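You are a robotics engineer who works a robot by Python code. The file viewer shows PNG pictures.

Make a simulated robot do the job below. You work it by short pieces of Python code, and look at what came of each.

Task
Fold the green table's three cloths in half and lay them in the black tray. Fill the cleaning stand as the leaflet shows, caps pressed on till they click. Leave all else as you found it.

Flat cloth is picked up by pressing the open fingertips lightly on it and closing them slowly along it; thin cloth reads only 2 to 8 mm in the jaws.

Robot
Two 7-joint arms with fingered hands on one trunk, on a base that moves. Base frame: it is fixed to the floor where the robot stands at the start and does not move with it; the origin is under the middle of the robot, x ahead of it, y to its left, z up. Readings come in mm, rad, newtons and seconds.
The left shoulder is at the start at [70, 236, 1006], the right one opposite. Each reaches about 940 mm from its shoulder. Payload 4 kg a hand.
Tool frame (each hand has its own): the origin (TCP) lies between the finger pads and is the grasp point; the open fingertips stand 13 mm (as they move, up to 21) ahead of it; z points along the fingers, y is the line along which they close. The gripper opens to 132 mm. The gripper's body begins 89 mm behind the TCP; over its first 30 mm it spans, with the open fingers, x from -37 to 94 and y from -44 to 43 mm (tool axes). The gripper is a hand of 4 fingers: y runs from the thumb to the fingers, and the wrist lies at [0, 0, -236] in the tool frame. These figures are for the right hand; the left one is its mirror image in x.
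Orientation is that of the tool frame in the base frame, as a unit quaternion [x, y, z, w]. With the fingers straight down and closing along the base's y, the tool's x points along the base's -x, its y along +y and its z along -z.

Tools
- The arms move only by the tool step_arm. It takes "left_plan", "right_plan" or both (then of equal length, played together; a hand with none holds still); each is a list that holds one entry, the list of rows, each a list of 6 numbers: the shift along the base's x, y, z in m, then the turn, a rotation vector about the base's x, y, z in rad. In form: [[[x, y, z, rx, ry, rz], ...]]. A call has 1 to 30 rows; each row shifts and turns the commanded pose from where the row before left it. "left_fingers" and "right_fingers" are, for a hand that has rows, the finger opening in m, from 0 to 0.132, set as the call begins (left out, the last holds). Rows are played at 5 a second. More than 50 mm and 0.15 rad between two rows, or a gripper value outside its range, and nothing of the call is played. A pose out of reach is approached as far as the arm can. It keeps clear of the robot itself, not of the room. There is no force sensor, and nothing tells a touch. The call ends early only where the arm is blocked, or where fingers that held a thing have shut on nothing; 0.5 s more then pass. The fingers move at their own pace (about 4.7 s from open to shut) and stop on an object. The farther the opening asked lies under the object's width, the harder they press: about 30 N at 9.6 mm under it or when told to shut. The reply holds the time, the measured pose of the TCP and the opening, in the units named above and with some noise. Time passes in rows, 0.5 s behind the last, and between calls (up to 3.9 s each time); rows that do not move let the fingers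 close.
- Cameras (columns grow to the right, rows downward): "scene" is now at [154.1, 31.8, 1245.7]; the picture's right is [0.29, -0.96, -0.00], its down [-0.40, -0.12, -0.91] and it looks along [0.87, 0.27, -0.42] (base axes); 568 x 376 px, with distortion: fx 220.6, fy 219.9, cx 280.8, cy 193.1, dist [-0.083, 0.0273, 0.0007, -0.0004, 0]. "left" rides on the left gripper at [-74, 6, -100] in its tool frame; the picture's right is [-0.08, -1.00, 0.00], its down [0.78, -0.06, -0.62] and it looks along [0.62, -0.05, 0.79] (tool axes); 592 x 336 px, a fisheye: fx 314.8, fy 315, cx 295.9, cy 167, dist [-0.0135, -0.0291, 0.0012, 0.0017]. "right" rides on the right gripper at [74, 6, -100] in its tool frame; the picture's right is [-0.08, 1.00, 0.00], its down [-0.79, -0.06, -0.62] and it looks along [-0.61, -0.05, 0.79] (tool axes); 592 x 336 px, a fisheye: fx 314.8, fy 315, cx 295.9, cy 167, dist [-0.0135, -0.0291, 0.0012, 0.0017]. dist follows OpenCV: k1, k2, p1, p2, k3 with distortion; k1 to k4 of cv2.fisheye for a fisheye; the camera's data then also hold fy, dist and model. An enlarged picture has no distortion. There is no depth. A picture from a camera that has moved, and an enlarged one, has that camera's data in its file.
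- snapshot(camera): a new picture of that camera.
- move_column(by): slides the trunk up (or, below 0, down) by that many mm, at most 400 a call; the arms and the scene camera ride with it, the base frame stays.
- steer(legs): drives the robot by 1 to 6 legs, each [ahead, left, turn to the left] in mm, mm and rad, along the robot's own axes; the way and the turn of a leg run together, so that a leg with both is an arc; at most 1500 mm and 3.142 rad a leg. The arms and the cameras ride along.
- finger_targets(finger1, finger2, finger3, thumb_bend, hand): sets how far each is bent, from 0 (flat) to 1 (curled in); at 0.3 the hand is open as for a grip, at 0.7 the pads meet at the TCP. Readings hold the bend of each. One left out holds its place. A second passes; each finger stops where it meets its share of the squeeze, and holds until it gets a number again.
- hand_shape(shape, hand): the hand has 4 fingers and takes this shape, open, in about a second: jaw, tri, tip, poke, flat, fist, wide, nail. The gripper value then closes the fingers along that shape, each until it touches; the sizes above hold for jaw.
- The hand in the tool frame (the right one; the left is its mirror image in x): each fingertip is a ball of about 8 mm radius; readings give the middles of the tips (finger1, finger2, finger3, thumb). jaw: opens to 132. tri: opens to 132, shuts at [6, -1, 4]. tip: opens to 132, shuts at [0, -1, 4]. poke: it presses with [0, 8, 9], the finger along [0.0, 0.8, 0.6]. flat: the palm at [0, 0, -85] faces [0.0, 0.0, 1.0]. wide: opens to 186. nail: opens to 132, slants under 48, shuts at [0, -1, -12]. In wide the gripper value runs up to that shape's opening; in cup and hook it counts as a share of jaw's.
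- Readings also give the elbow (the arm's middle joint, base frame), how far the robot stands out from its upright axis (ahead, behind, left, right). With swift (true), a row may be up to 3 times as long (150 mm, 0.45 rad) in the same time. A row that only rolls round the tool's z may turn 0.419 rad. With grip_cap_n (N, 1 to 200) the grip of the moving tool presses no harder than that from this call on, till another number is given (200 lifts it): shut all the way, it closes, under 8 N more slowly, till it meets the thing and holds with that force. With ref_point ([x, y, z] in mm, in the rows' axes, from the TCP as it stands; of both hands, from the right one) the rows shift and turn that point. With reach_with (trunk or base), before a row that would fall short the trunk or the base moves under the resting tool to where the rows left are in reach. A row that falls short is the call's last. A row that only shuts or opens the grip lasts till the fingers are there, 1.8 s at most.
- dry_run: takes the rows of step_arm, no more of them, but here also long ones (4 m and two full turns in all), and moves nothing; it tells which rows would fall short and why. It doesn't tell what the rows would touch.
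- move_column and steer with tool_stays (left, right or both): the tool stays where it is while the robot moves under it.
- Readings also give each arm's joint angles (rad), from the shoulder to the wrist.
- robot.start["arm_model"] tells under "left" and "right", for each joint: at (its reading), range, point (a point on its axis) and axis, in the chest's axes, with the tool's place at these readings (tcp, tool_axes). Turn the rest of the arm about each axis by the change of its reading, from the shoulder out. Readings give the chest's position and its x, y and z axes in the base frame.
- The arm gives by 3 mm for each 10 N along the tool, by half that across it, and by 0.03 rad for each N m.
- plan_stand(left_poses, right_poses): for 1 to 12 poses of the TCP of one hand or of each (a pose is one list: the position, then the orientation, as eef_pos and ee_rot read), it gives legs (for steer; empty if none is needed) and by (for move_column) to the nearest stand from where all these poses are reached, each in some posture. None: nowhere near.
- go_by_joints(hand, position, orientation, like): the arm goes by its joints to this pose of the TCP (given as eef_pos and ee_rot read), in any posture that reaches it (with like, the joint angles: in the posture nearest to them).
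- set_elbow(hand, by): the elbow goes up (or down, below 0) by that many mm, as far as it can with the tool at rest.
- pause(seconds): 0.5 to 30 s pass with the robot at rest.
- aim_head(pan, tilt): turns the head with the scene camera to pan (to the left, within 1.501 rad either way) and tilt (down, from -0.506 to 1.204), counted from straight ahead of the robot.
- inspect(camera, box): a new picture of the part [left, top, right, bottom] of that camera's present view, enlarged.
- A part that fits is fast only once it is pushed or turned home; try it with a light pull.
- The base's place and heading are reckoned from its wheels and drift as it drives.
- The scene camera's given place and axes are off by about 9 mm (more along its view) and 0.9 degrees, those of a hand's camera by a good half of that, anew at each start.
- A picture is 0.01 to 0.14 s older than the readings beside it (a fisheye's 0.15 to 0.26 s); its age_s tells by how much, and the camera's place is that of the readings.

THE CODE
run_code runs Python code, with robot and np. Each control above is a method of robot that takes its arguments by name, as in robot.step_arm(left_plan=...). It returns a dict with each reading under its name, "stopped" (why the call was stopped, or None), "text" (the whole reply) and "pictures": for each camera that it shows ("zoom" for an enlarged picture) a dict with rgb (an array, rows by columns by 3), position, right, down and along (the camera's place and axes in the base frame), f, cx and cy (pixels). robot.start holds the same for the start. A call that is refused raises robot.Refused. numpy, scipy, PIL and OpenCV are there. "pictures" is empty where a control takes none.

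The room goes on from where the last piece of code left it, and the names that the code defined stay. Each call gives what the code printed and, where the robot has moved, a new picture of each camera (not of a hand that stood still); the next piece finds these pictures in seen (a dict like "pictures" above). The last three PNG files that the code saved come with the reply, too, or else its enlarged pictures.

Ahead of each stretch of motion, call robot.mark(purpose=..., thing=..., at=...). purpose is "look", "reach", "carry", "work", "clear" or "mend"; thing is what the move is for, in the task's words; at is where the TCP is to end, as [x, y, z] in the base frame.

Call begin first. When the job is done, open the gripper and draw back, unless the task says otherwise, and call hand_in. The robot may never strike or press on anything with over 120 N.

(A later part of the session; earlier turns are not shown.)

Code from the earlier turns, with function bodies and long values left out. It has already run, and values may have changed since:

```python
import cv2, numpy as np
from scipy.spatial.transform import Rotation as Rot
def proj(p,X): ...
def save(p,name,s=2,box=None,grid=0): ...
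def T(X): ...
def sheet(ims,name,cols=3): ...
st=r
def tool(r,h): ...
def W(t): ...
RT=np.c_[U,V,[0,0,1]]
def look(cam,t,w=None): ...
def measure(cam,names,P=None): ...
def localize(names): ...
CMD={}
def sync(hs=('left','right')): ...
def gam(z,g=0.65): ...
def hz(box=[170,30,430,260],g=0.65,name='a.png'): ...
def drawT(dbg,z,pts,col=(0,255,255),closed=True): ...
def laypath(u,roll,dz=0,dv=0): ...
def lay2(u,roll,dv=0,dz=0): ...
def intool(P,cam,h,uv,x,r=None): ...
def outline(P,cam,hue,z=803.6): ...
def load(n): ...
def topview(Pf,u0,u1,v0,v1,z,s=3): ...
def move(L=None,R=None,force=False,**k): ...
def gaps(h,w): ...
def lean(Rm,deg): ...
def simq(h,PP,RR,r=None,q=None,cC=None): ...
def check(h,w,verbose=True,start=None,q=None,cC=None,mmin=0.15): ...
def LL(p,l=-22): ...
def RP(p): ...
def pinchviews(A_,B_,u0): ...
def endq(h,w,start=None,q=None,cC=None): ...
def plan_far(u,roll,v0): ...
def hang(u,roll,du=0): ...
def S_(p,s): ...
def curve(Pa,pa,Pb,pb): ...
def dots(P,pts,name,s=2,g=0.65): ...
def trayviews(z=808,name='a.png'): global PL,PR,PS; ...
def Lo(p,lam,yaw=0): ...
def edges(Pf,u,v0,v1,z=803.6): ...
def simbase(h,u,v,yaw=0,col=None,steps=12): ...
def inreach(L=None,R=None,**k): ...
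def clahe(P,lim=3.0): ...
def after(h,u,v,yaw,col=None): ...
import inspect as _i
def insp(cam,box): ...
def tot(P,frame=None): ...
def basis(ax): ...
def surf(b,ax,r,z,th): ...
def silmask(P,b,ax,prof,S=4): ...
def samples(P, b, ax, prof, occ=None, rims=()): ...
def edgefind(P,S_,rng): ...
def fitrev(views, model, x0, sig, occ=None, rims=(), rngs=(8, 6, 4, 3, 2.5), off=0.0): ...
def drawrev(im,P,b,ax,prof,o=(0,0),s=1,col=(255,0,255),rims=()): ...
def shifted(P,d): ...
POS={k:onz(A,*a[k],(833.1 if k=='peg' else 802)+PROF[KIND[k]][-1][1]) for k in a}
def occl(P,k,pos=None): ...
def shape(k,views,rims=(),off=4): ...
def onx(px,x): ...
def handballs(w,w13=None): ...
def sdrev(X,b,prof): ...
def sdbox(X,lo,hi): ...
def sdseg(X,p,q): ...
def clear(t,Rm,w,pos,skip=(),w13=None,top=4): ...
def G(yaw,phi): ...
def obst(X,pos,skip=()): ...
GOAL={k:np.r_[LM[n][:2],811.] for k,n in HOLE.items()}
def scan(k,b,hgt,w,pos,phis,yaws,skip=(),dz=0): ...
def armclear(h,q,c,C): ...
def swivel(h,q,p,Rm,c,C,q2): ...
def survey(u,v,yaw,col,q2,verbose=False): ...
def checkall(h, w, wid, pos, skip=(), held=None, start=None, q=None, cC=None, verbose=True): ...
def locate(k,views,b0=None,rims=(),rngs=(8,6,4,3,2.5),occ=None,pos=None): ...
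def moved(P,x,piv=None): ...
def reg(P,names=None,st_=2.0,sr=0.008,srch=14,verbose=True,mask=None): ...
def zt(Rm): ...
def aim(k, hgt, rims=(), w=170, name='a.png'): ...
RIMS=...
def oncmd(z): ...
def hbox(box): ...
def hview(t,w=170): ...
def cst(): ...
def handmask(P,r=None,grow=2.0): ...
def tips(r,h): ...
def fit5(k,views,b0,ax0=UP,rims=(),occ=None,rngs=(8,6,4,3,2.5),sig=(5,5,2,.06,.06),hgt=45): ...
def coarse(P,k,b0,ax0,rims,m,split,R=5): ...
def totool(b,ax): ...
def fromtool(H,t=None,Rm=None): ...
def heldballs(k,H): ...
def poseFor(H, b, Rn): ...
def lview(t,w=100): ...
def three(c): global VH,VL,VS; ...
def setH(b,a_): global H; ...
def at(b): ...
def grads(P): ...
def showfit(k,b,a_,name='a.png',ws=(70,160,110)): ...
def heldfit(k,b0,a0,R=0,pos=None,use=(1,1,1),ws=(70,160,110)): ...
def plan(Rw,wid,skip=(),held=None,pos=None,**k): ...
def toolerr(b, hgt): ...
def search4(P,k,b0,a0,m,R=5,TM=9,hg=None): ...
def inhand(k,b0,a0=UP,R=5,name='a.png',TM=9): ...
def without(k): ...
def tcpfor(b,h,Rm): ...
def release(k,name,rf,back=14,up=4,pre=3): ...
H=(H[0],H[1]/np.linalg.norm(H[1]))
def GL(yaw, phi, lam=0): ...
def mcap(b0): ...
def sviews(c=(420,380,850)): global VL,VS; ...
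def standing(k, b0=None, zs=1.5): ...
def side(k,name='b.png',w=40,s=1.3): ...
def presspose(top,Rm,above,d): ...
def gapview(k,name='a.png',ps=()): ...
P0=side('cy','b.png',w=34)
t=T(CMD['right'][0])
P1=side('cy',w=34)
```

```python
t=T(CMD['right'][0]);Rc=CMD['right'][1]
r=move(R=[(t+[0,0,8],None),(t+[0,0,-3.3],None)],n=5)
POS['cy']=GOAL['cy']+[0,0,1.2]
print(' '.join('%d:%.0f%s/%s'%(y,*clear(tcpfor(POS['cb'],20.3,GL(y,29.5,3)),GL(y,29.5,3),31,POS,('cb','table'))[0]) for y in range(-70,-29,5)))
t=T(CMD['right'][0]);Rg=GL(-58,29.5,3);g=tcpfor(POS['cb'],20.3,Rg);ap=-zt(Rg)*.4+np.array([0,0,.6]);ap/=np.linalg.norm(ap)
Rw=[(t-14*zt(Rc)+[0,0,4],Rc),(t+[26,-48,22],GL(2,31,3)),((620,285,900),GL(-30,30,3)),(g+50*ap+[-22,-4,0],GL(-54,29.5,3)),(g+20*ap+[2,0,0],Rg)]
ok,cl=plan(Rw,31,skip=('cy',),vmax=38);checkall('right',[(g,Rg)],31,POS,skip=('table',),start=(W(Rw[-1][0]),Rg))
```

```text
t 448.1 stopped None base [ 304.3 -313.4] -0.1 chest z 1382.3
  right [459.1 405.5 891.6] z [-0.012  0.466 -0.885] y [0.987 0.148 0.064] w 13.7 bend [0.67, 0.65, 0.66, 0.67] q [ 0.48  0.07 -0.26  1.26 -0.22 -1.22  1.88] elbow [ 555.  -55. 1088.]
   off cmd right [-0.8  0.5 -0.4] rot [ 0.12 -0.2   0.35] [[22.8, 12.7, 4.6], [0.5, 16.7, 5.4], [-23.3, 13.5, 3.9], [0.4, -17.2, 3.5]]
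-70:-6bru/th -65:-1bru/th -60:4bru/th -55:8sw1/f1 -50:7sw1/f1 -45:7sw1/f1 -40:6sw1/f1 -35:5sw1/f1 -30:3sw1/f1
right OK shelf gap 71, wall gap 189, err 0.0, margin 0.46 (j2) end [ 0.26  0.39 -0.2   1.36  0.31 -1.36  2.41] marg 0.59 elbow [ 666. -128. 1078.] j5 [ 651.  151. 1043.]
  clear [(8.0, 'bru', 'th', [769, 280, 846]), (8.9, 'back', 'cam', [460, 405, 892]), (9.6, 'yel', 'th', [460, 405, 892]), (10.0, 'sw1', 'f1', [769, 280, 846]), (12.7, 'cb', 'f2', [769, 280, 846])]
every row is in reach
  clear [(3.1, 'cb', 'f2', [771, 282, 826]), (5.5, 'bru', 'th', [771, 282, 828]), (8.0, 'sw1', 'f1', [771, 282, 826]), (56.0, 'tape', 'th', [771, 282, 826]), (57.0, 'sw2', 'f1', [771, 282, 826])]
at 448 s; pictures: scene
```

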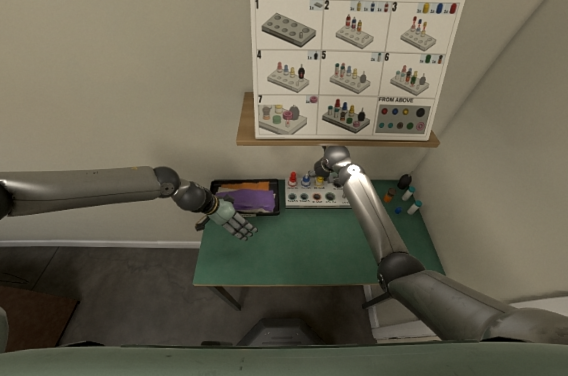

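```python
Rg=GL(-52,29.5,3);g=tcpfor(POS['cb'],20.3,Rg);ap=-zt(Rg)*.4+np.array([0,0,.6]);ap/=np.linalg.norm(ap)
Rw=[(t-14*zt(Rc)+[0,0,4],Rc),(t+[26,-48,22],GL(2,31,3)),((620,282,900),GL(-28,30,3)),(g+50*ap+[-22,-6,0],GL(-49,29.5,3)),(g+20*ap+[2,0,0],Rg)]
ok,cl=plan(Rw,31,skip=('cy',),vmax=38)
if ok and cl>4:
    release('cy','yellow cap',30,pre=2)
    robot.mark(purpose='reach',thing='blue cap',at=list(W(g)))
    r=move(R=Rw[1:],vmax=38,post=1)
    b=aim('cb',20,RIMS['cap'],w=130,name='b.png')
    g=tcpfor(np.r_[b[:2],802.],20.3,Rg)+[0.8,-0.5,0]
    if np.linalg.norm((b-POS['cb'])[:2])<5:
        r=move(R=[(g+9*ap,Rg),(g,Rg)],n=4,post=1)
        b=aim('cb',20,RIMS['cap'],w=130);d=toolerr(b,20.3)
```

```text
right OK shelf gap 71, wall gap 184, err 0.0, margin 0.46 (j2) end [ 0.21  0.38 -0.14  1.4   0.24 -1.32  2.33] marg 0.67 elbow [ 664. -141. 1072.] j5 [ 659.  139. 1044.]
  clear [(8.7, 'sw1', 'f1', [770, 279, 846]), (8.9, 'back', 'cam', [460, 405, 892]), (9.6, 'yel', 'th', [460, 405, 892]), (12.5, 'bru', 'th', [770, 279, 846]), (12.7, 'cb', 'th', [770, 279, 846])]
every row is in reach
t 450.4 stopped None base [ 304.3 -313.4] -0.1 chest z 1382.2
  right [459.4 399.  907.9] z [-0.011  0.467 -0.884] y [0.987 0.146 0.065] w 29.2 bend [0.61, 0.61, 0.61, 0.61] q [ 0.46  0.07 -0.24  1.33 -0.24 -1.27  1.88] elbow [ 554.  -60. 1085.]
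   off cmd right [-0.6  0.5 -0.5] rot [ 0.22 -0.25  0.26] [[22.8, 21.8, 4.8], [0.3, 22.5, 5.7], [-23.7, 22.8, 4.9], [-0.2, -23.6, 2.9]]
t 453.8 stopped None base [ 304.3 -313.4] -0.1 chest z 1383.2
  right [768.6 279.9 845. ] z [ 0.417  0.269 -0.868] y [ 0.617 -0.785  0.053] w 29.2 bend [0.61, 0.61, 0.61, 0.61] q [ 0.21  0.39 -0.14  1.41  0.22 -1.32  2.36] elbow [ 667. -144. 1073.]
   off cmd right [-1.   0.4 -0.7] rot [ 0.05 -0.1   0.17] [[22.8, 21.8, 4.8], [0.3, 22.5, 5.7], [-23.7, 22.8, 4.9], [-0.2, -23.6, 2.9]]
cb seen at [776.9 279.7 801.6] shift [ 2.8 -1.7 -0.4] res 0.24
t 454.9 stopped None base [ 304.3 -313.4] -0.1 chest z 1383.2
  right [773.9 280.3 826.7] z [ 0.417  0.269 -0.868] y [ 0.617 -0.785  0.053] w 29.4 bend [0.61, 0.61, 0.61, 0.61] q [ 0.21  0.38 -0.14  1.35  0.22 -1.26  2.35] elbow [ 663. -143. 1073.]
   off cmd right [-0.8  0.9  0.6] rot [ 0.05 -0.1   0.17] [[22.8, 21.8, 4.8], [0.3, 22.5, 5.7], [-23.7, 22.8, 4.9], [-0.2, -23.6, 2.9]]
cb seen at [777.7 280.4 799.5] shift [ 3.6 -1.1 -2.5] res 0.26
needed shift [-0.    1.18 -2.45] along closing line -1.06
at 455 s; pictures: scene, right, b.png, a.png
```

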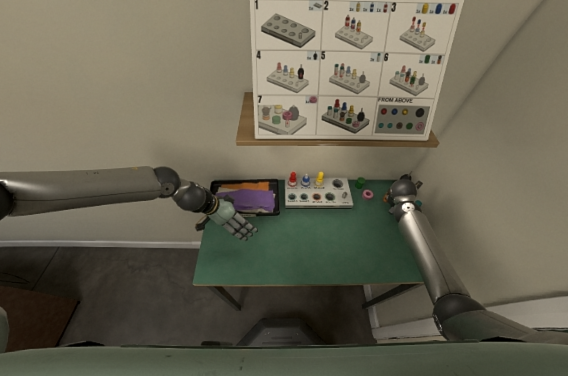

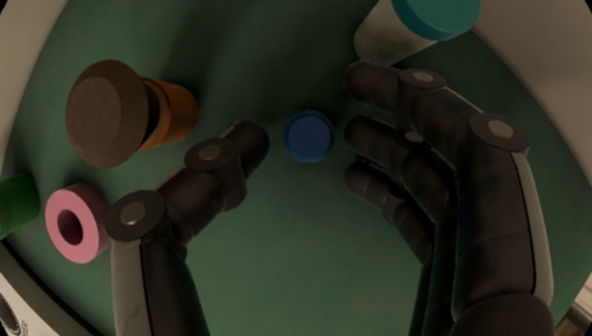

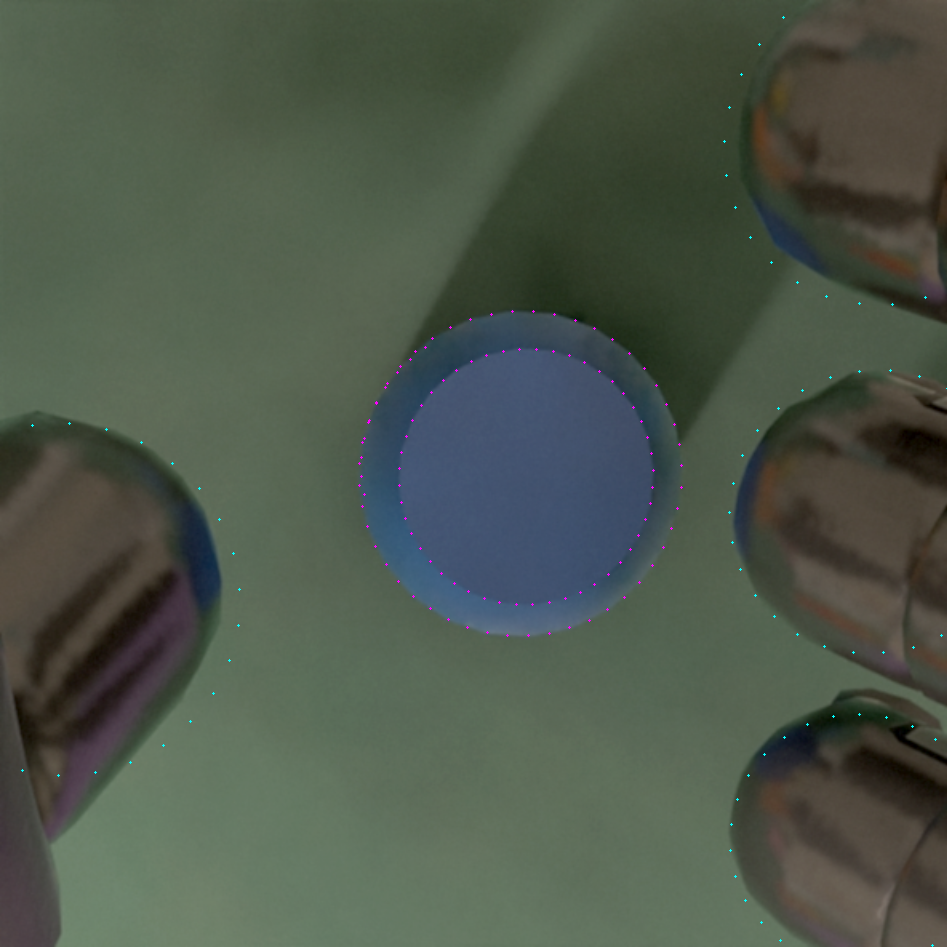

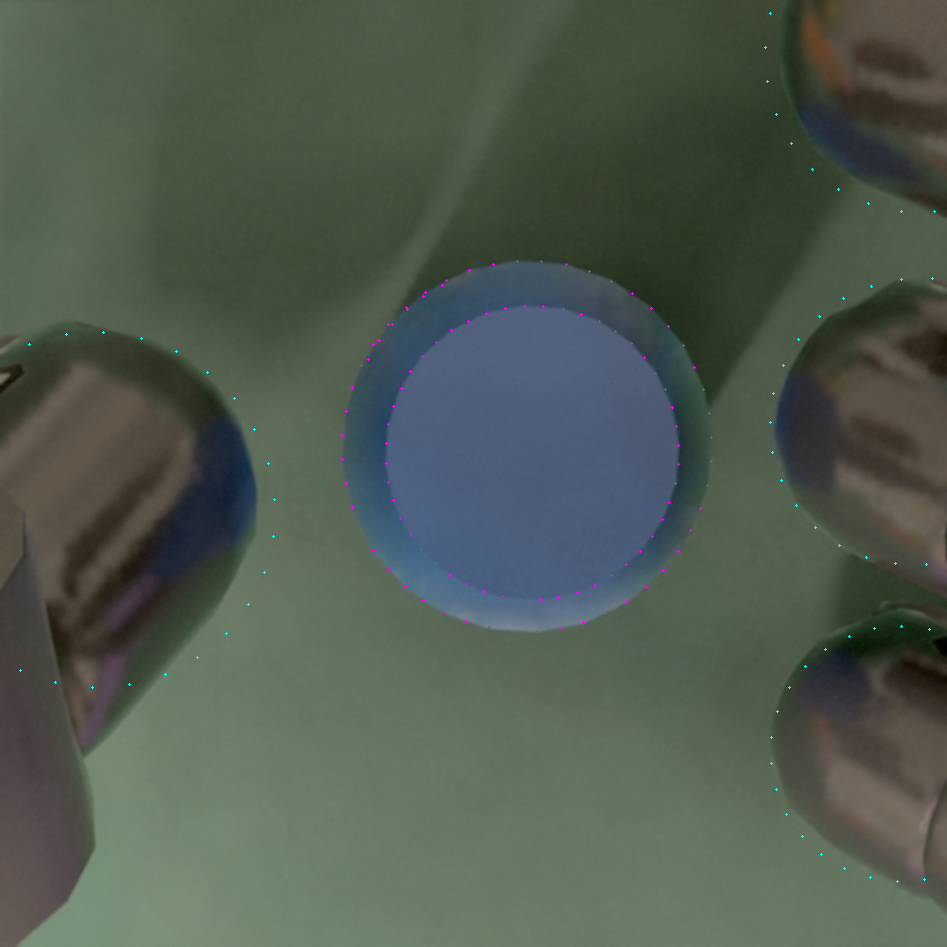

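```python
r=move(R=[(T(CMD['right'][0])+[0,1.0,0.3],Rg)],n=1,post=3,rf=16,cap=16)
bb,ax=inhand('cb',np.r_[b[:2],800.5],TM=12,name='c.png')
ax=ax*[.2,.2,1];ax/=np.linalg.norm(ax);setH(np.r_[bb[:2],800.8],ax);t0=T(CMD['right'][0]);pos=without('cb')
t1,R1=poseFor(H,GOAL['cb']+[3,-0.3,24],GL(8,30.5,2))
Rw=[(t0+[-3,-2,24],Rg),(t0+[-35,-8,66],GL(-46,30,3)),((560,318,912),GL(-15,32,3)),(t1+[22,-24,1],RT@Rot.from_euler('x',1,degrees=True).as_matrix()@RT.T@poseFor(H,t1,GL(5,30.5,2))[1]),(t1,R1)]
ok,cl=plan(Rw,16,skip=('table',),held=heldballs('cb',H),pos=pos,vmax=36)
if ok and cl>3 and np.degrees(np.arccos(ax[2]))<1.5:
    robot.mark(purpose='carry',thing='blue cap',at=list(W(t1-[0,0,24])))
    r=move(R=Rw,vmax=36,post=1)
    three(GOAL['cb']+[0,0,10]);b0,a0=inhand('cb',*fromtool(H),name='b.png',TM=6);b,a_=heldfit('cb',b0+VH['_x'][:3]*[1,1,0],a0,R=4,ws=(70,110,90))
```

```text
t 456.2 stopped None base [ 304.3 -313.4] -0.1 chest z 1383.2
  right [773.4 281.2 826.2] z [ 0.417  0.269 -0.868] y [ 0.617 -0.785  0.053] w 16.8 bend [0.68, 0.64, 0.67, 0.65] q [ 0.22  0.38 -0.14  1.34  0.22 -1.26  2.35] elbow [ 663. -142. 1073.]
   off cmd right [-1.3  0.8 -0.2] rot [ 0.05 -0.1   0.17] [[22.6, 12.3, 4.0], [-0.4, 18.1, 6.3], [-23.0, 13.8, 3.6], [0.4, -17.3, 2.6]]
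cb in hand [777.3 280.3 801.9] tilt [ 1.7 -2. ] 0.24
right OK shelf gap 64, wall gap 179, err 0.0, margin 0.44 (j2) end [ 0.52  0.04 -0.4   1.28 -0.17 -1.26  1.98] marg 0.44 elbow [ 542.  -44. 1096.] j5 [ 446.  221. 1115.]
  clear [(3.9, 'blue', 'held', [406, 400, 921]), (7.7, 'shelf', 'wrist', [403, 403, 920]), (8.0, 'sw1', 'f1', [775, 280, 826]), (12.2, 'bru', 'th', [775, 280, 826]), (14.4, 'back', 'cam', [402, 404, 920])]
every row is in reach
t 460.0 stopped None base [ 304.3 -313.4] -0.1 chest z 1383.2
  right [401.2 405.6 919.8] z [-0.021  0.499 -0.866] y [0.988 0.144 0.059] w 16.8 bend [0.66, 0.64, 0.66, 0.65] q [ 0.5   0.04 -0.39  1.3  -0.14 -1.26  1.94] elbow [ 539.  -48. 1093.]
   off cmd right [-1.2  1.4 -0.5] rot [0.28 0.18 0.24] [[22.6, 15.0, 5.0], [-0.5, 17.0, 5.0], [-23.6, 15.8, 3.6], [0.4, -19.3, 4.3]]
reg [-0.5 -1.4  0.5] [ 0.03 -0.02  0.07] pts {'alc': 32, 'gla': 35, 'deg': 26, 'blo': 0, 'sw1': 60, 'sw2': 60, 'bru': 60, 'pol': 36} res 0.25
reg [ 0.3 -0.4 -0.1] [ 0.01 -0.02 -0.06] pts {'alc': 34, 'gla': 38, 'deg': 17, 'blo': 38, 'sw1': 60, 'sw2': 60, 'bru': 57, 'pol': 38} res 0.30
reg [-3.5  1.2  0.8] [-0.    0.41  0.58] pts {'alc': 1, 'gla': 15, 'deg': 0, 'blo': 0, 'sw1': 15, 'sw2': 60, 'bru': 33, 'pol': 0} res 0.14
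cb in hand [402.7 409.3 894.9] tilt [-1.2 -5.3] 0.24
cb base [400.  410.2 894.8] tilt [-4.8 -4.2] off goal [-1.   3.4 24.1] [2, 50, 97]
at 460 s; pictures: scene, right, c.png, b.png, a.png
```

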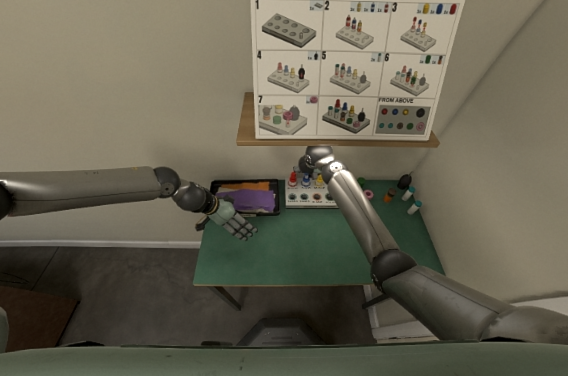

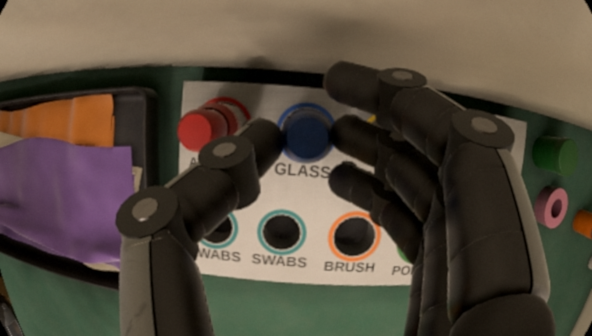

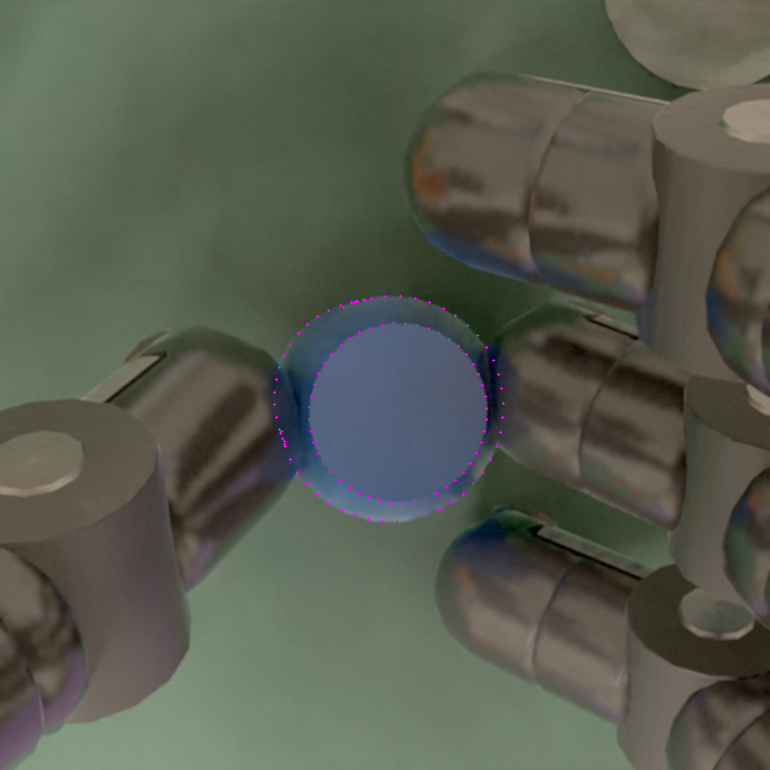

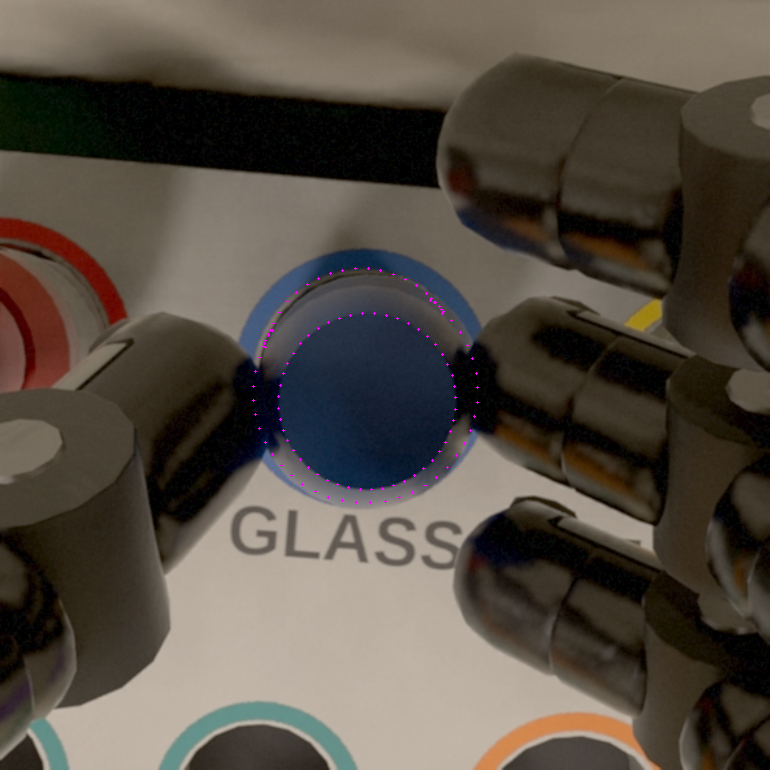

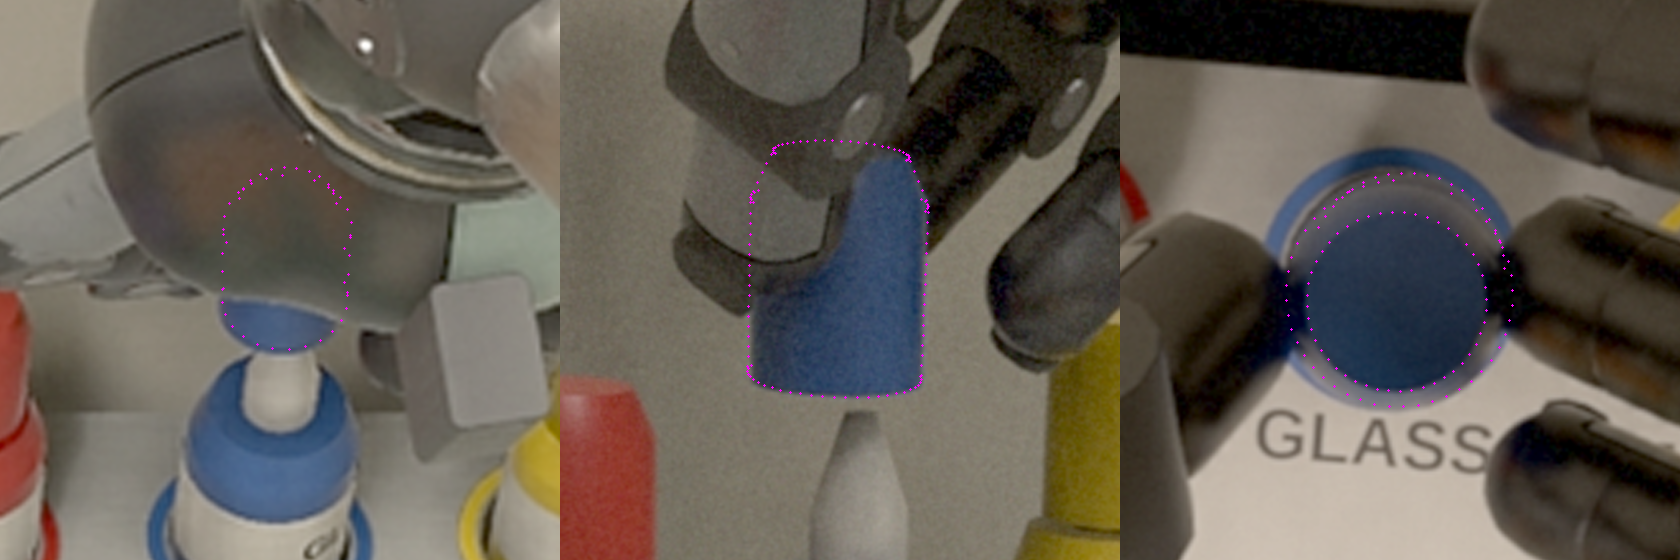

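```python
a_=np.array([-.022,-.014,1]);a_/=np.linalg.norm(a_);setH(np.array([399.0,408.7,894.8]),a_)
r=move(R=[at(GOAL['cb']+[0,0,21.8]),at(GOAL['cb']+[0,0,8])],n=5,post=1)
three(GOAL['cb']+[0,0,0]);b,a_=heldfit('cb',*fromtool(H),R=1.5,ws=(70,110,90))
```

```text
t 461.3 stopped None base [ 304.3 -313.4] -0.1 chest z 1383.5
  right [404.5 403.8 904.1] z [-0.034  0.49  -0.871] y [0.989 0.143 0.041] w 16.8 bend [0.66, 0.64, 0.66, 0.65] q [ 0.49  0.04 -0.37  1.27 -0.18 -1.22  1.96] elbow [ 541.  -51. 1091.]
   off cmd right [-0.4  1.2 -0.1] rot [ 0.44 -0.14  0.16] [[22.6, 15.0, 5.0], [-0.5, 17.0, 5.0], [-23.6, 15.8, 3.6], [-0.4, -18.0, 4.1]]
reg [-0.4 -0.9  0.6] [ 0.   -0.02  0.06] pts {'alc': 34, 'gla': 28, 'deg': 15, 'blo': 0, 'sw1': 60, 'sw2': 60, 'bru': 60, 'pol': 38} res 0.25
reg [ 0.1 -0.5 -0.2] [ 0.02 -0.03 -0.07] pts {'alc': 36, 'gla': 37, 'deg': 17, 'blo': 38, 'sw1': 60, 'sw2': 60, 'bru': 58, 'pol': 37} res 0.30
reg [-1.4  0.9  3.9] [0.07 0.37 0.46] pts {'alc': 0, 'gla': 3, 'deg': 0, 'blo': 0, 'sw1': 7, 'sw2': 60, 'bru': 35, 'pol': 0} res 0.13
cb base [402.7 406.8 881.1] tilt [ 0.4 -0.8] off goal [ 1.7  0.1 10.4] [46, 107]
at 461 s; pictures: scene, right, a.png
```

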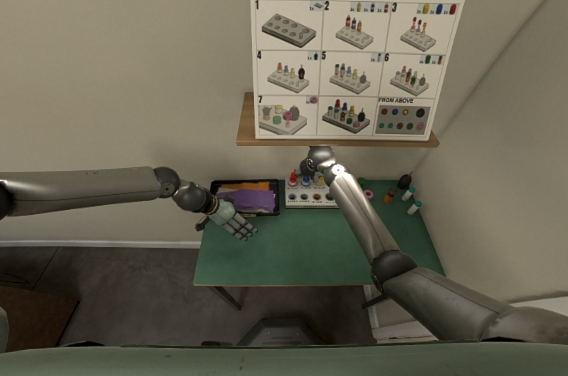

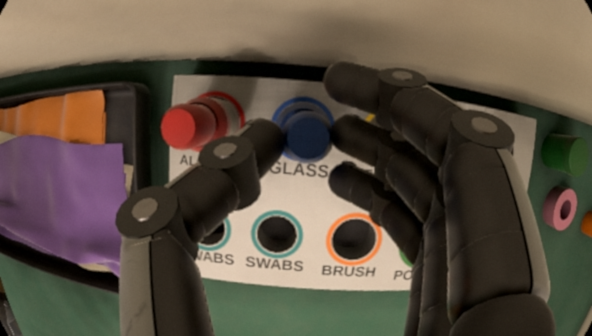

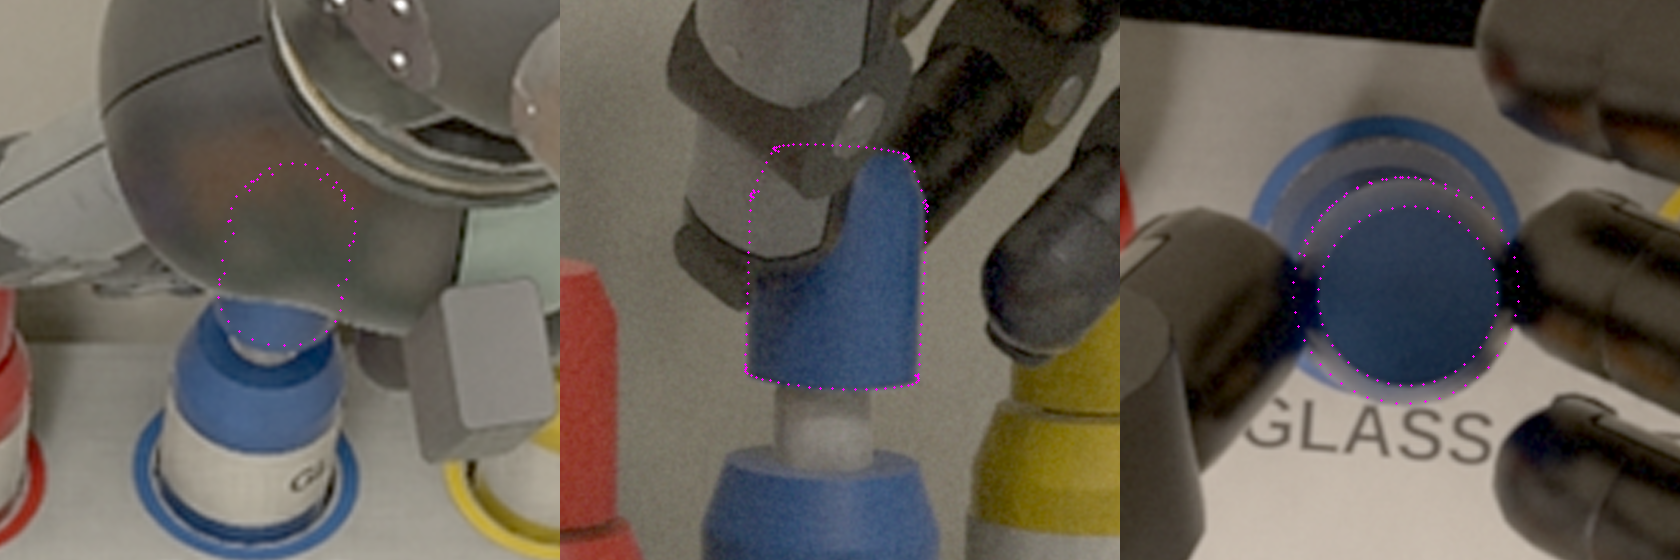

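```python
import inspect as _i
import linecache
t=T(CMD['right'][0]);print(t)
robot.mark(purpose='carry',thing='blue cap',at=list(W(t+[-1.6,0,-9.5])))
r=move(R=[(t+[-1.6,0,-3],None),(t+[-1.6,0,-9.5],None)],n=3,post=1)
P0=side('cb','b.png',w=34)
```

```text
[404.968 402.6   904.18 ]
t 462.2 stopped None base [ 304.3 -313.4] -0.1 chest z 1383.5
  right [402.4 403.8 896.7] z [-0.034  0.491 -0.87 ] y [0.989 0.144 0.043] w 16.8 bend [0.66, 0.64, 0.66, 0.65] q [ 0.49  0.04 -0.38  1.25 -0.16 -1.2   1.96] elbow [ 541.  -51. 1092.]
   off cmd right [-1.   1.2  2. ] rot [ 0.56 -0.22  0.22] [[22.6, 15.0, 5.0], [-0.5, 17.0, 5.0], [-23.6, 15.8, 3.6], [-0.1, -17.2, 2.8]]
at 462 s; pictures: scene, right, b.png
```

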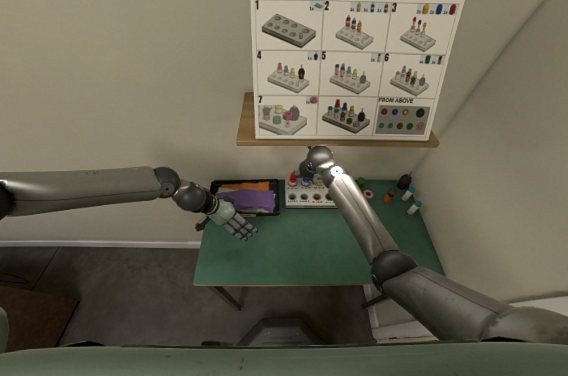

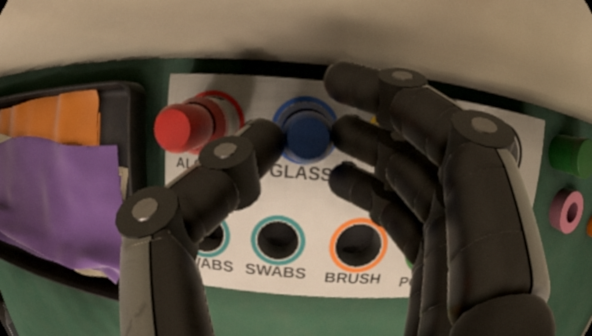

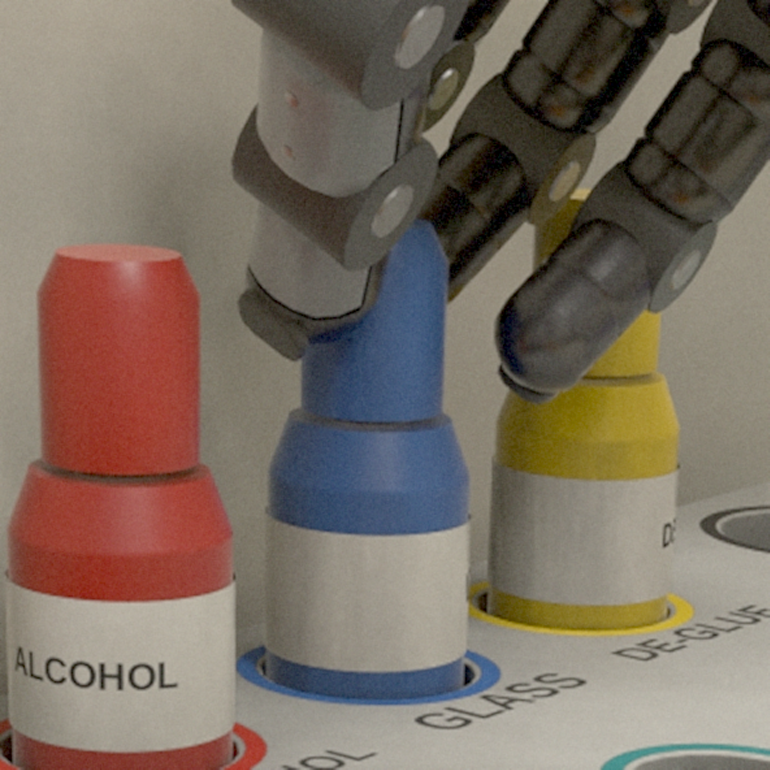

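```python
POS['cb']=GOAL['cb']+[0,0,1.2]
OFF=np.array([1.8,-0.7,0.]);TOPZ=897.7
Rp=GL(5,30.5,2);THB=np.array([0,-43.,4.])
def over(k,dz,Rm=None,off=None):
    Rm=Rp if Rm is None else Rm
    return np.r_[POS[k][:2],TOPZ+9+dz]+(OFF if off is None else off)-(RT.T@Rm)@THB
t=T(CMD['right'][0]);Rc=CMD['right'][1];e=over('cb',5);print(t,e)
Rw=[(t+[0,-1,13],Rc),(t+[8,-1,21],Rc),(e,Rp)]
for w_ in (30,45): print(w_,checkall('right',Rw[:2],w_,POS,skip=('cb',)))
ok,cl=plan(Rw,66,skip=(),vmax=12)
print(clear(e,Rp,66,POS));print(clear(over('cb',-2),Rp,66,POS,top=6));print(clear(over('cr',-2),Rp,66,POS,top=6));print(clear(over('cy',-2),Rp,66,POS,top=6))
```

```text
[403.368 402.6   894.68 ] [445.709 407.748 916.645]
  clear [(8.9, 'cy', 'f2', [403, 403, 895]), (10.0, 'blue', 'th', [403, 403, 895]), (10.8, 'shelf', 'wrist', [411, 402, 916]), (10.9, 'cr', 'th', [403, 403, 895]), (14.1, 'back', 'cam', [403, 403, 895])]
30 8.9
  clear [(3.5, 'cy', 'f2', [403, 403, 895]), (4.6, 'cr', 'th', [403, 403, 895]), (10.0, 'yel', 'f3', [403, 403, 895]), (10.8, 'shelf', 'wrist', [411, 402, 916]), (12.3, 'red', 'th', [403, 403, 895])]
45 3.5
right OK shelf gap 68, wall gap 325, err 0.1, margin 0.43 (j2) end [ 0.48  0.07 -0.3   1.31 -0.19 -1.23  1.96] marg 0.47 elbow [ 553.  -54. 1089.] j5 [ 483.  218. 1109.]
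  clear [(-4.4, 'cy', 'f2', [403, 403, 895]), (-4.0, 'cr', 'th', [403, 403, 895]), (3.5, 'red', 'th', [403, 403, 895]), (3.8, 'yel', 'f2', [403, 403, 895]), (4.0, 'cb', 'th', [439, 406, 917])]
every row is in reach
[(np.float64(4.1), 'cb', 'th'), (np.float64(10.5), 'blue', 'th'), (np.float64(11.4), 'back', 'f1'), (np.float64(13.1), 'shelf', 'wrist')]
[(np.float64(-2.9), 'cb', 'th'), (np.float64(3.5), 'blue', 'th'), (np.float64(11.4), 'back', 'f1'), (np.float64(14.1), 'cy', 'f3'), (np.float64(20.1), 'shelf', 'wrist'), (np.float64(22.3), 'yel', 'f3')]
[(np.float64(-2.9), 'cr', 'th'), (np.float64(3.5), 'red', 'th'), (np.float64(8.9), 'cy', 'f3'), (np.float64(11.5), 'back', 'f1'), (np.float64(16.7), 'cb', 'f3'), (np.float64(17.3), 'yel', 'f3')]
[(np.float64(-2.9), 'cy', 'th'), (np.float64(3.5), 'yel', 'th'), (np.float64(12.2), 'back', 'f1'), (np.float64(20.1), 'shelf', 'wrist'), (np.float64(40.1), 'cb', 'th'), (np.float64(48.1), 'blue', 'th')]
at 462 s; pictures: scene
```

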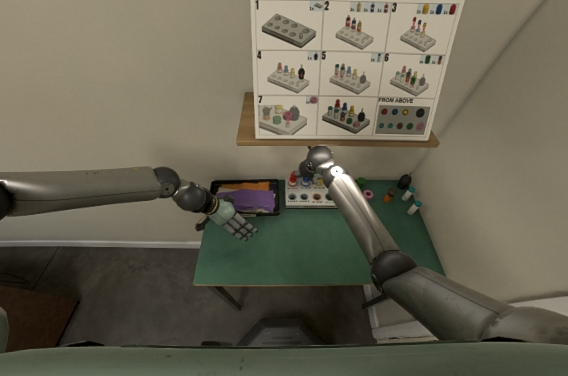

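```python
robot.mark(purpose='reach',thing='blue cap',at=list(W(over('cb',0))))
r=move(R=Rw,rf=66,cap=200,pre=2,n=5,post=2)
def thumbat():
    p,Rm=tool(st,'right');return T(p)+(RT.T@Rm)@np.array(st['right_fingertips'][3])
print('thumb',thumbat().round(1))
b=aim('cb',25,RIMS['cap'],w=150,name='a.png')
P0=side('cb','b.png',w=44)
```

```text
t 465.8 stopped None base [ 304.3 -313.4] -0.1 chest z 1383.5
  right [445.3 408.7 915.9] z [-0.014  0.508 -0.861] y [0.995 0.091 0.038] w 65.5 bend [0.5, 0.5, 0.5, 0.5] q [ 0.47  0.07 -0.3   1.32 -0.17 -1.23  1.94] elbow [ 552.  -58. 1088.]
   off cmd right [-0.4  1.  -0.7] rot [-0.01 -0.16  0.23] [[23.2, 41.2, 5.6], [0.1, 41.5, 5.0], [-23.4, 40.8, 5.2], [-0.1, -42.6, 4.0]]
thumb [402.9 406.8 910.8]
cb seen at [403.7 405.9 872.7] shift [ 2.6 -0.9  0.8] res 0.24
at 466 s; pictures: scene, right, a.png, b.png
```

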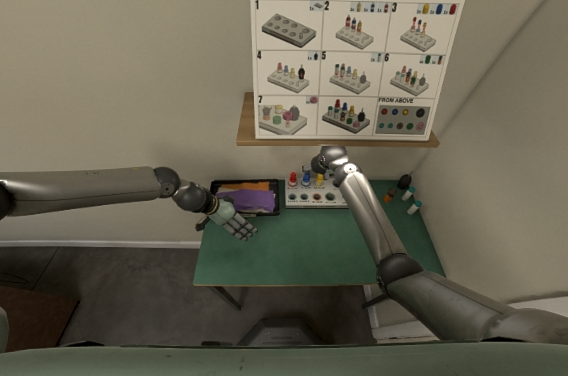

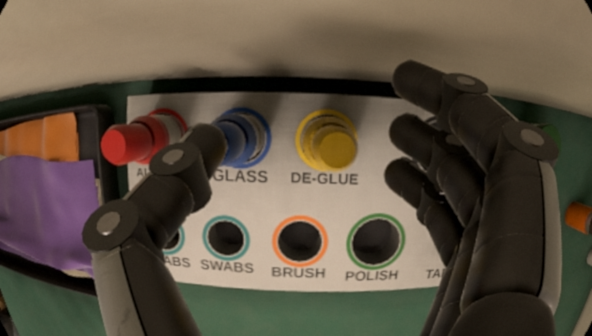

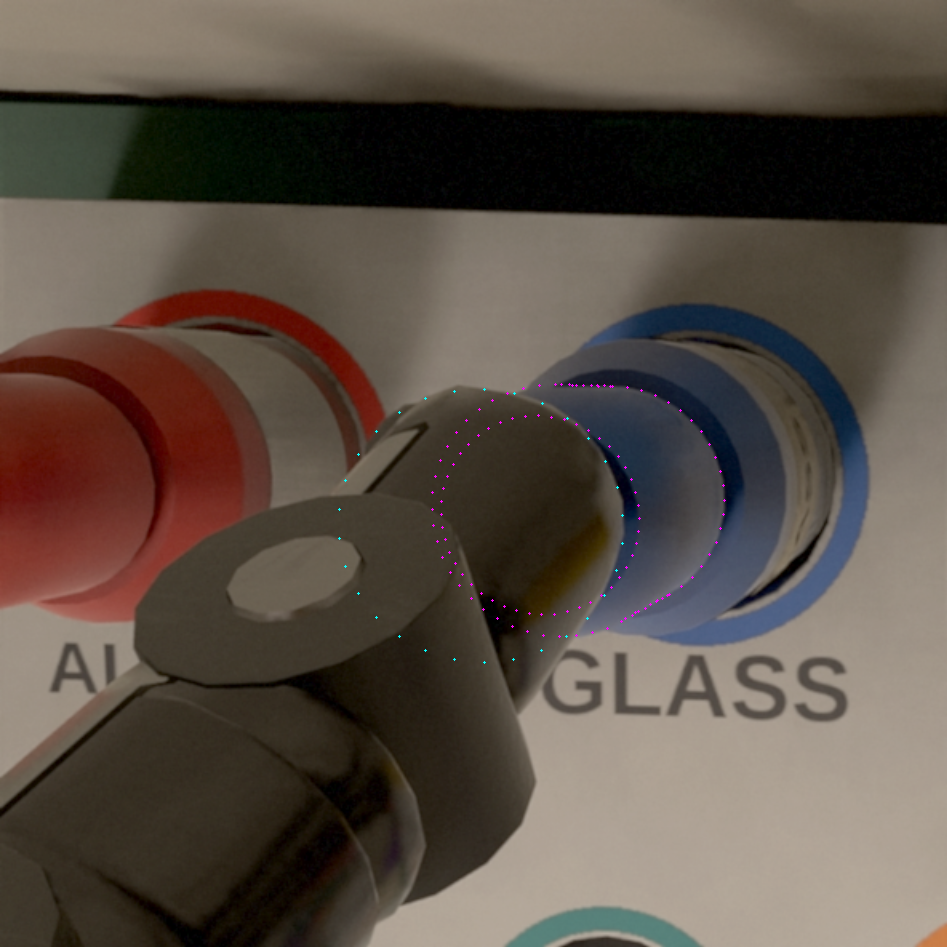

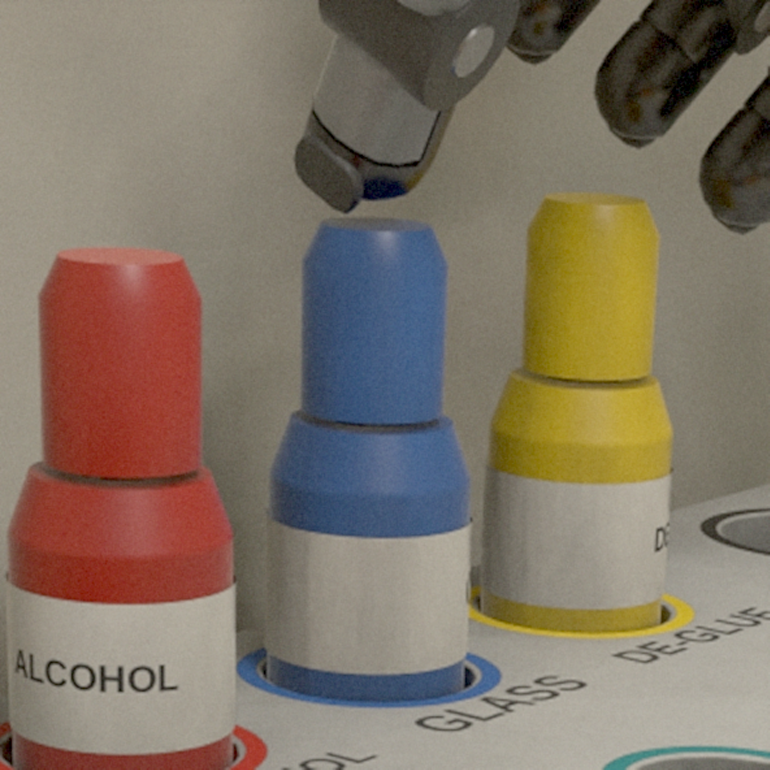

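```python
c_=np.array([401,406.7,902.])
Pa=lview(c_,24);Pb=tot(look('scene',c_,24));Pc=hview(thumbat(),90)
print(np.round(Pa['position'],1),np.round(Pb['position'],1),Pa['rgb'].shape,Pb['rgb'].shape)
for P in (Pa,Pb): print(proj(P,np.array([401,406.7,897.7])),proj(P,np.array([406,406.7,897.7])),proj(P,np.array([401,411.7,897.7])),proj(P,np.array([401,406.7,902.7])))
save(gam(Pa,.55)[::-1,::-1],'a.png',1.5);save(gam(Pb,.55),'b.png',1.5);save(gam(Pc,.55),'c.png',1.5)
```

```text
[ 59.1 147.7 949.8] [ 292.9 -169.3 1567.5] (592, 592, 3) (377, 568, 3)
[[296.686 271.945]] [[280.489 273.956]] [[317.99  274.903]] [[295.97 300.23]]
[[294.789 213.908]] [[312.902 213.859]] [[293.458 200.161]] [[296.57  201.983]]
at 466 s; pictures: a.png, b.png, c.png
```

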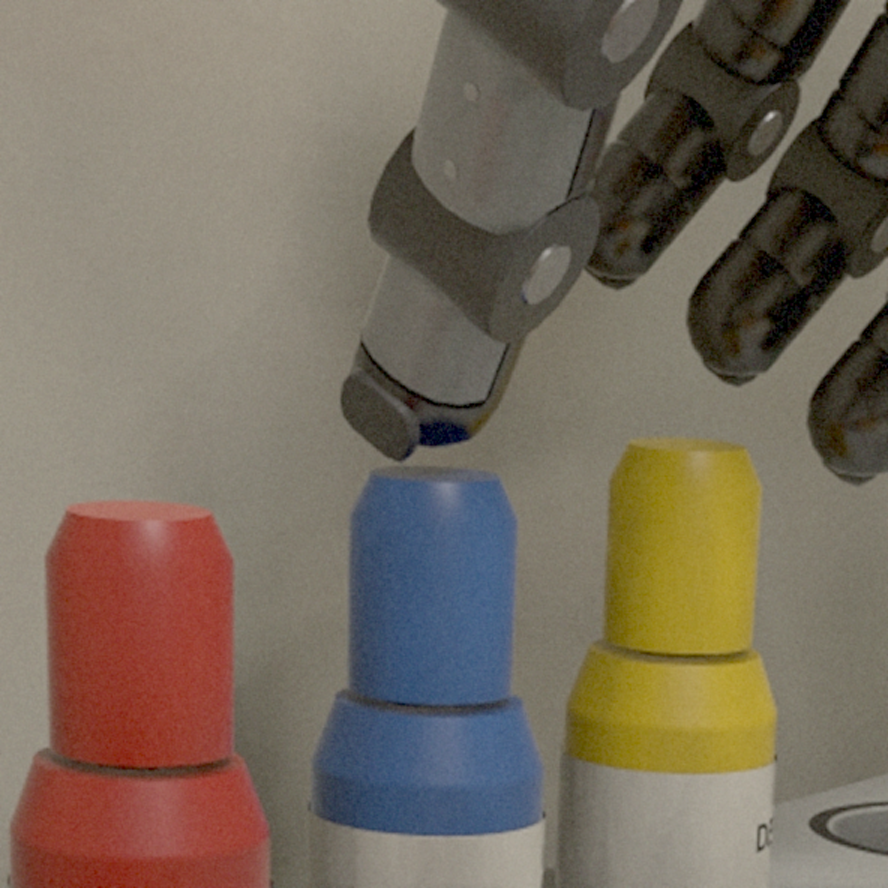

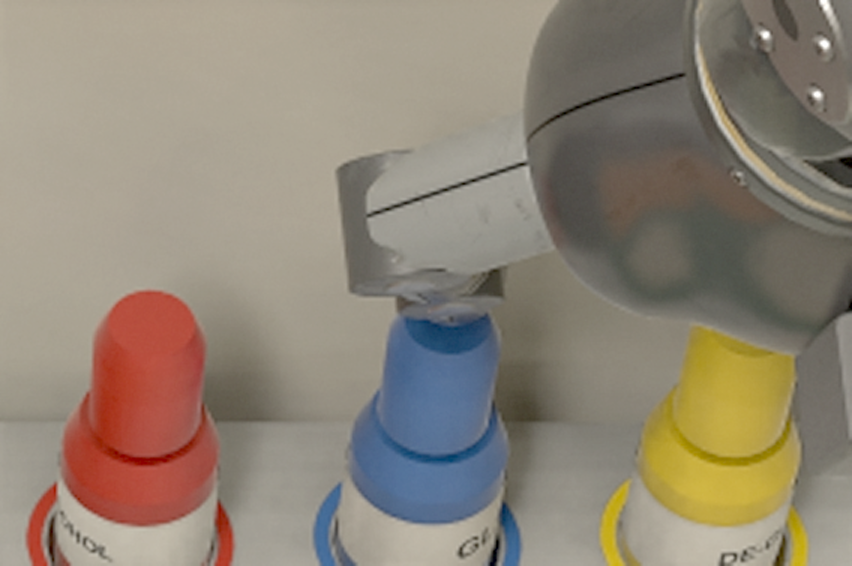

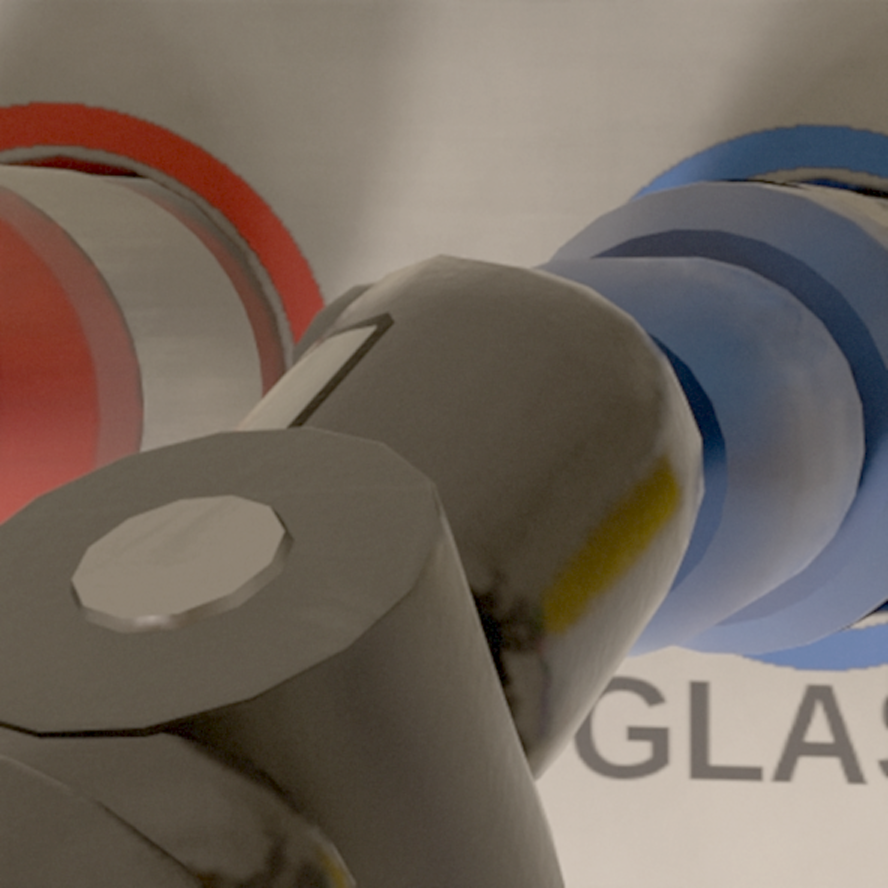

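```python
THB=np.array([0,-42.6,4.]);OFF=np.array([3.3,-1.2,0.])
for yw in (0,5,10):
    Rq=GL(yw,30.5,-12)
    for k in ('cb','cr','cy'): print(yw,k,[(float(a),b_,c) for a,b_,c in clear(over(k,-3,Rq),Rq,66,POS,skip=(k,{'cb':'blue','cr':'red','cy':'yel'}[k]),top=4)])
```

```text
0 cb [(9.0, 'cy', 'f2'), (12.0, 'yel', 'f3'), (16.6, 'back', 'cam'), (33.0, 'stand', 'f3')]
0 cr [(2.7, 'cy', 'f2'), (11.1, 'yel', 'f2'), (11.5, 'cb', 'f2'), (14.3, 'blue', 'f3')]
0 cy [(17.4, 'back', 'cam'), (33.0, 'stand', 'f3'), (35.3, 'peg', 'f3'), (35.9, 'shelf', 'wrist')]
5 cb [(9.6, 'cy', 'f2'), (9.6, 'yel', 'f3'), (10.2, 'back', 'cam'), (33.0, 'stand', 'f3')]
5 cr [(0.2, 'cy', 'f2'), (8.6, 'yel', 'f2'), (10.3, 'back', 'cam'), (11.8, 'cb', 'f2')]
5 cy [(11.0, 'back', 'cam'), (33.0, 'stand', 'f3'), (35.9, 'shelf', 'wrist'), (40.9, 'cb', 'th')]
10 cb [(4.0, 'back', 'cam'), (8.2, 'yel', 'f3'), (9.3, 'cy', 'f3'), (33.0, 'stand', 'f3')]
10 cr [(0.2, 'cy', 'f2'), (4.1, 'back', 'cam'), (7.3, 'yel', 'f3'), (10.6, 'blue', 'f3')]
10 cy [(4.8, 'back', 'cam'), (33.0, 'stand', 'f3'), (35.9, 'shelf', 'wrist'), (40.9, 'cb', 'th')]
at 466 s; pictures: none, as the robot has not moved
```

```python
Rp=GL(2,30.5,-12);Rm_=GL(3.5,30.5,-5)
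Rw=[(over('cb',3.5,Rm_),Rm_),(over('cb',2),Rp)]
ok,cl=plan(Rw,66,skip=('cb','blue'))
if ok and cl>4:
    r=move(R=Rw,n=3,post=1)
    print('thumb',thumbat().round(1))
    b=aim('cb',25,RIMS['cap'],w=150,name='a.png')
    P0=side('cb','b.png',w=34)
```

```text
right OK shelf gap 70, wall gap 326, err 0.0, margin 0.33 (j2) end [ 0.43 -0.07  0.04  1.29 -0.34 -1.16  1.92] marg 0.33 elbow [ 517.  -68. 1081.] j5 [ 519.  213. 1090.]
  clear [(9.1, 'cy', 'f2', [447, 405, 903]), (11.4, 'back', 'f1', [446, 408, 917]), (12.7, 'yel', 'f3', [447, 405, 903]), (13.1, 'shelf', 'wrist', [446, 408, 917]), (38.0, 'stand', 'f3', [447, 405, 903])]
every row is in reach
t 466.9 stopped None base [ 304.3 -313.4] -0.1 chest z 1383.5
  right [446.6 406.2 902.8] z [-0.199  0.503 -0.841] y [ 0.977  0.036 -0.209] w 65.7 bend [0.5, 0.5, 0.5, 0.5] q [ 0.42 -0.06  0.03  1.3  -0.37 -1.16  1.95] elbow [ 519.  -71. 1080.]
   off cmd right [-0.2  1.2 -0.4] rot [0.14 0.09 0.08] [[23.2, 41.2, 5.6], [0.1, 41.5, 5.0], [-22.4, 41.6, 6.3], [-0.1, -42.6, 4.0]]
thumb [404.2 406.6 908.3]
cb seen at [402.9 405.3 870.9] shift [ 1.8 -1.4 -1. ] res 0.26
at 467 s; pictures: scene, right, a.png, b.png
```

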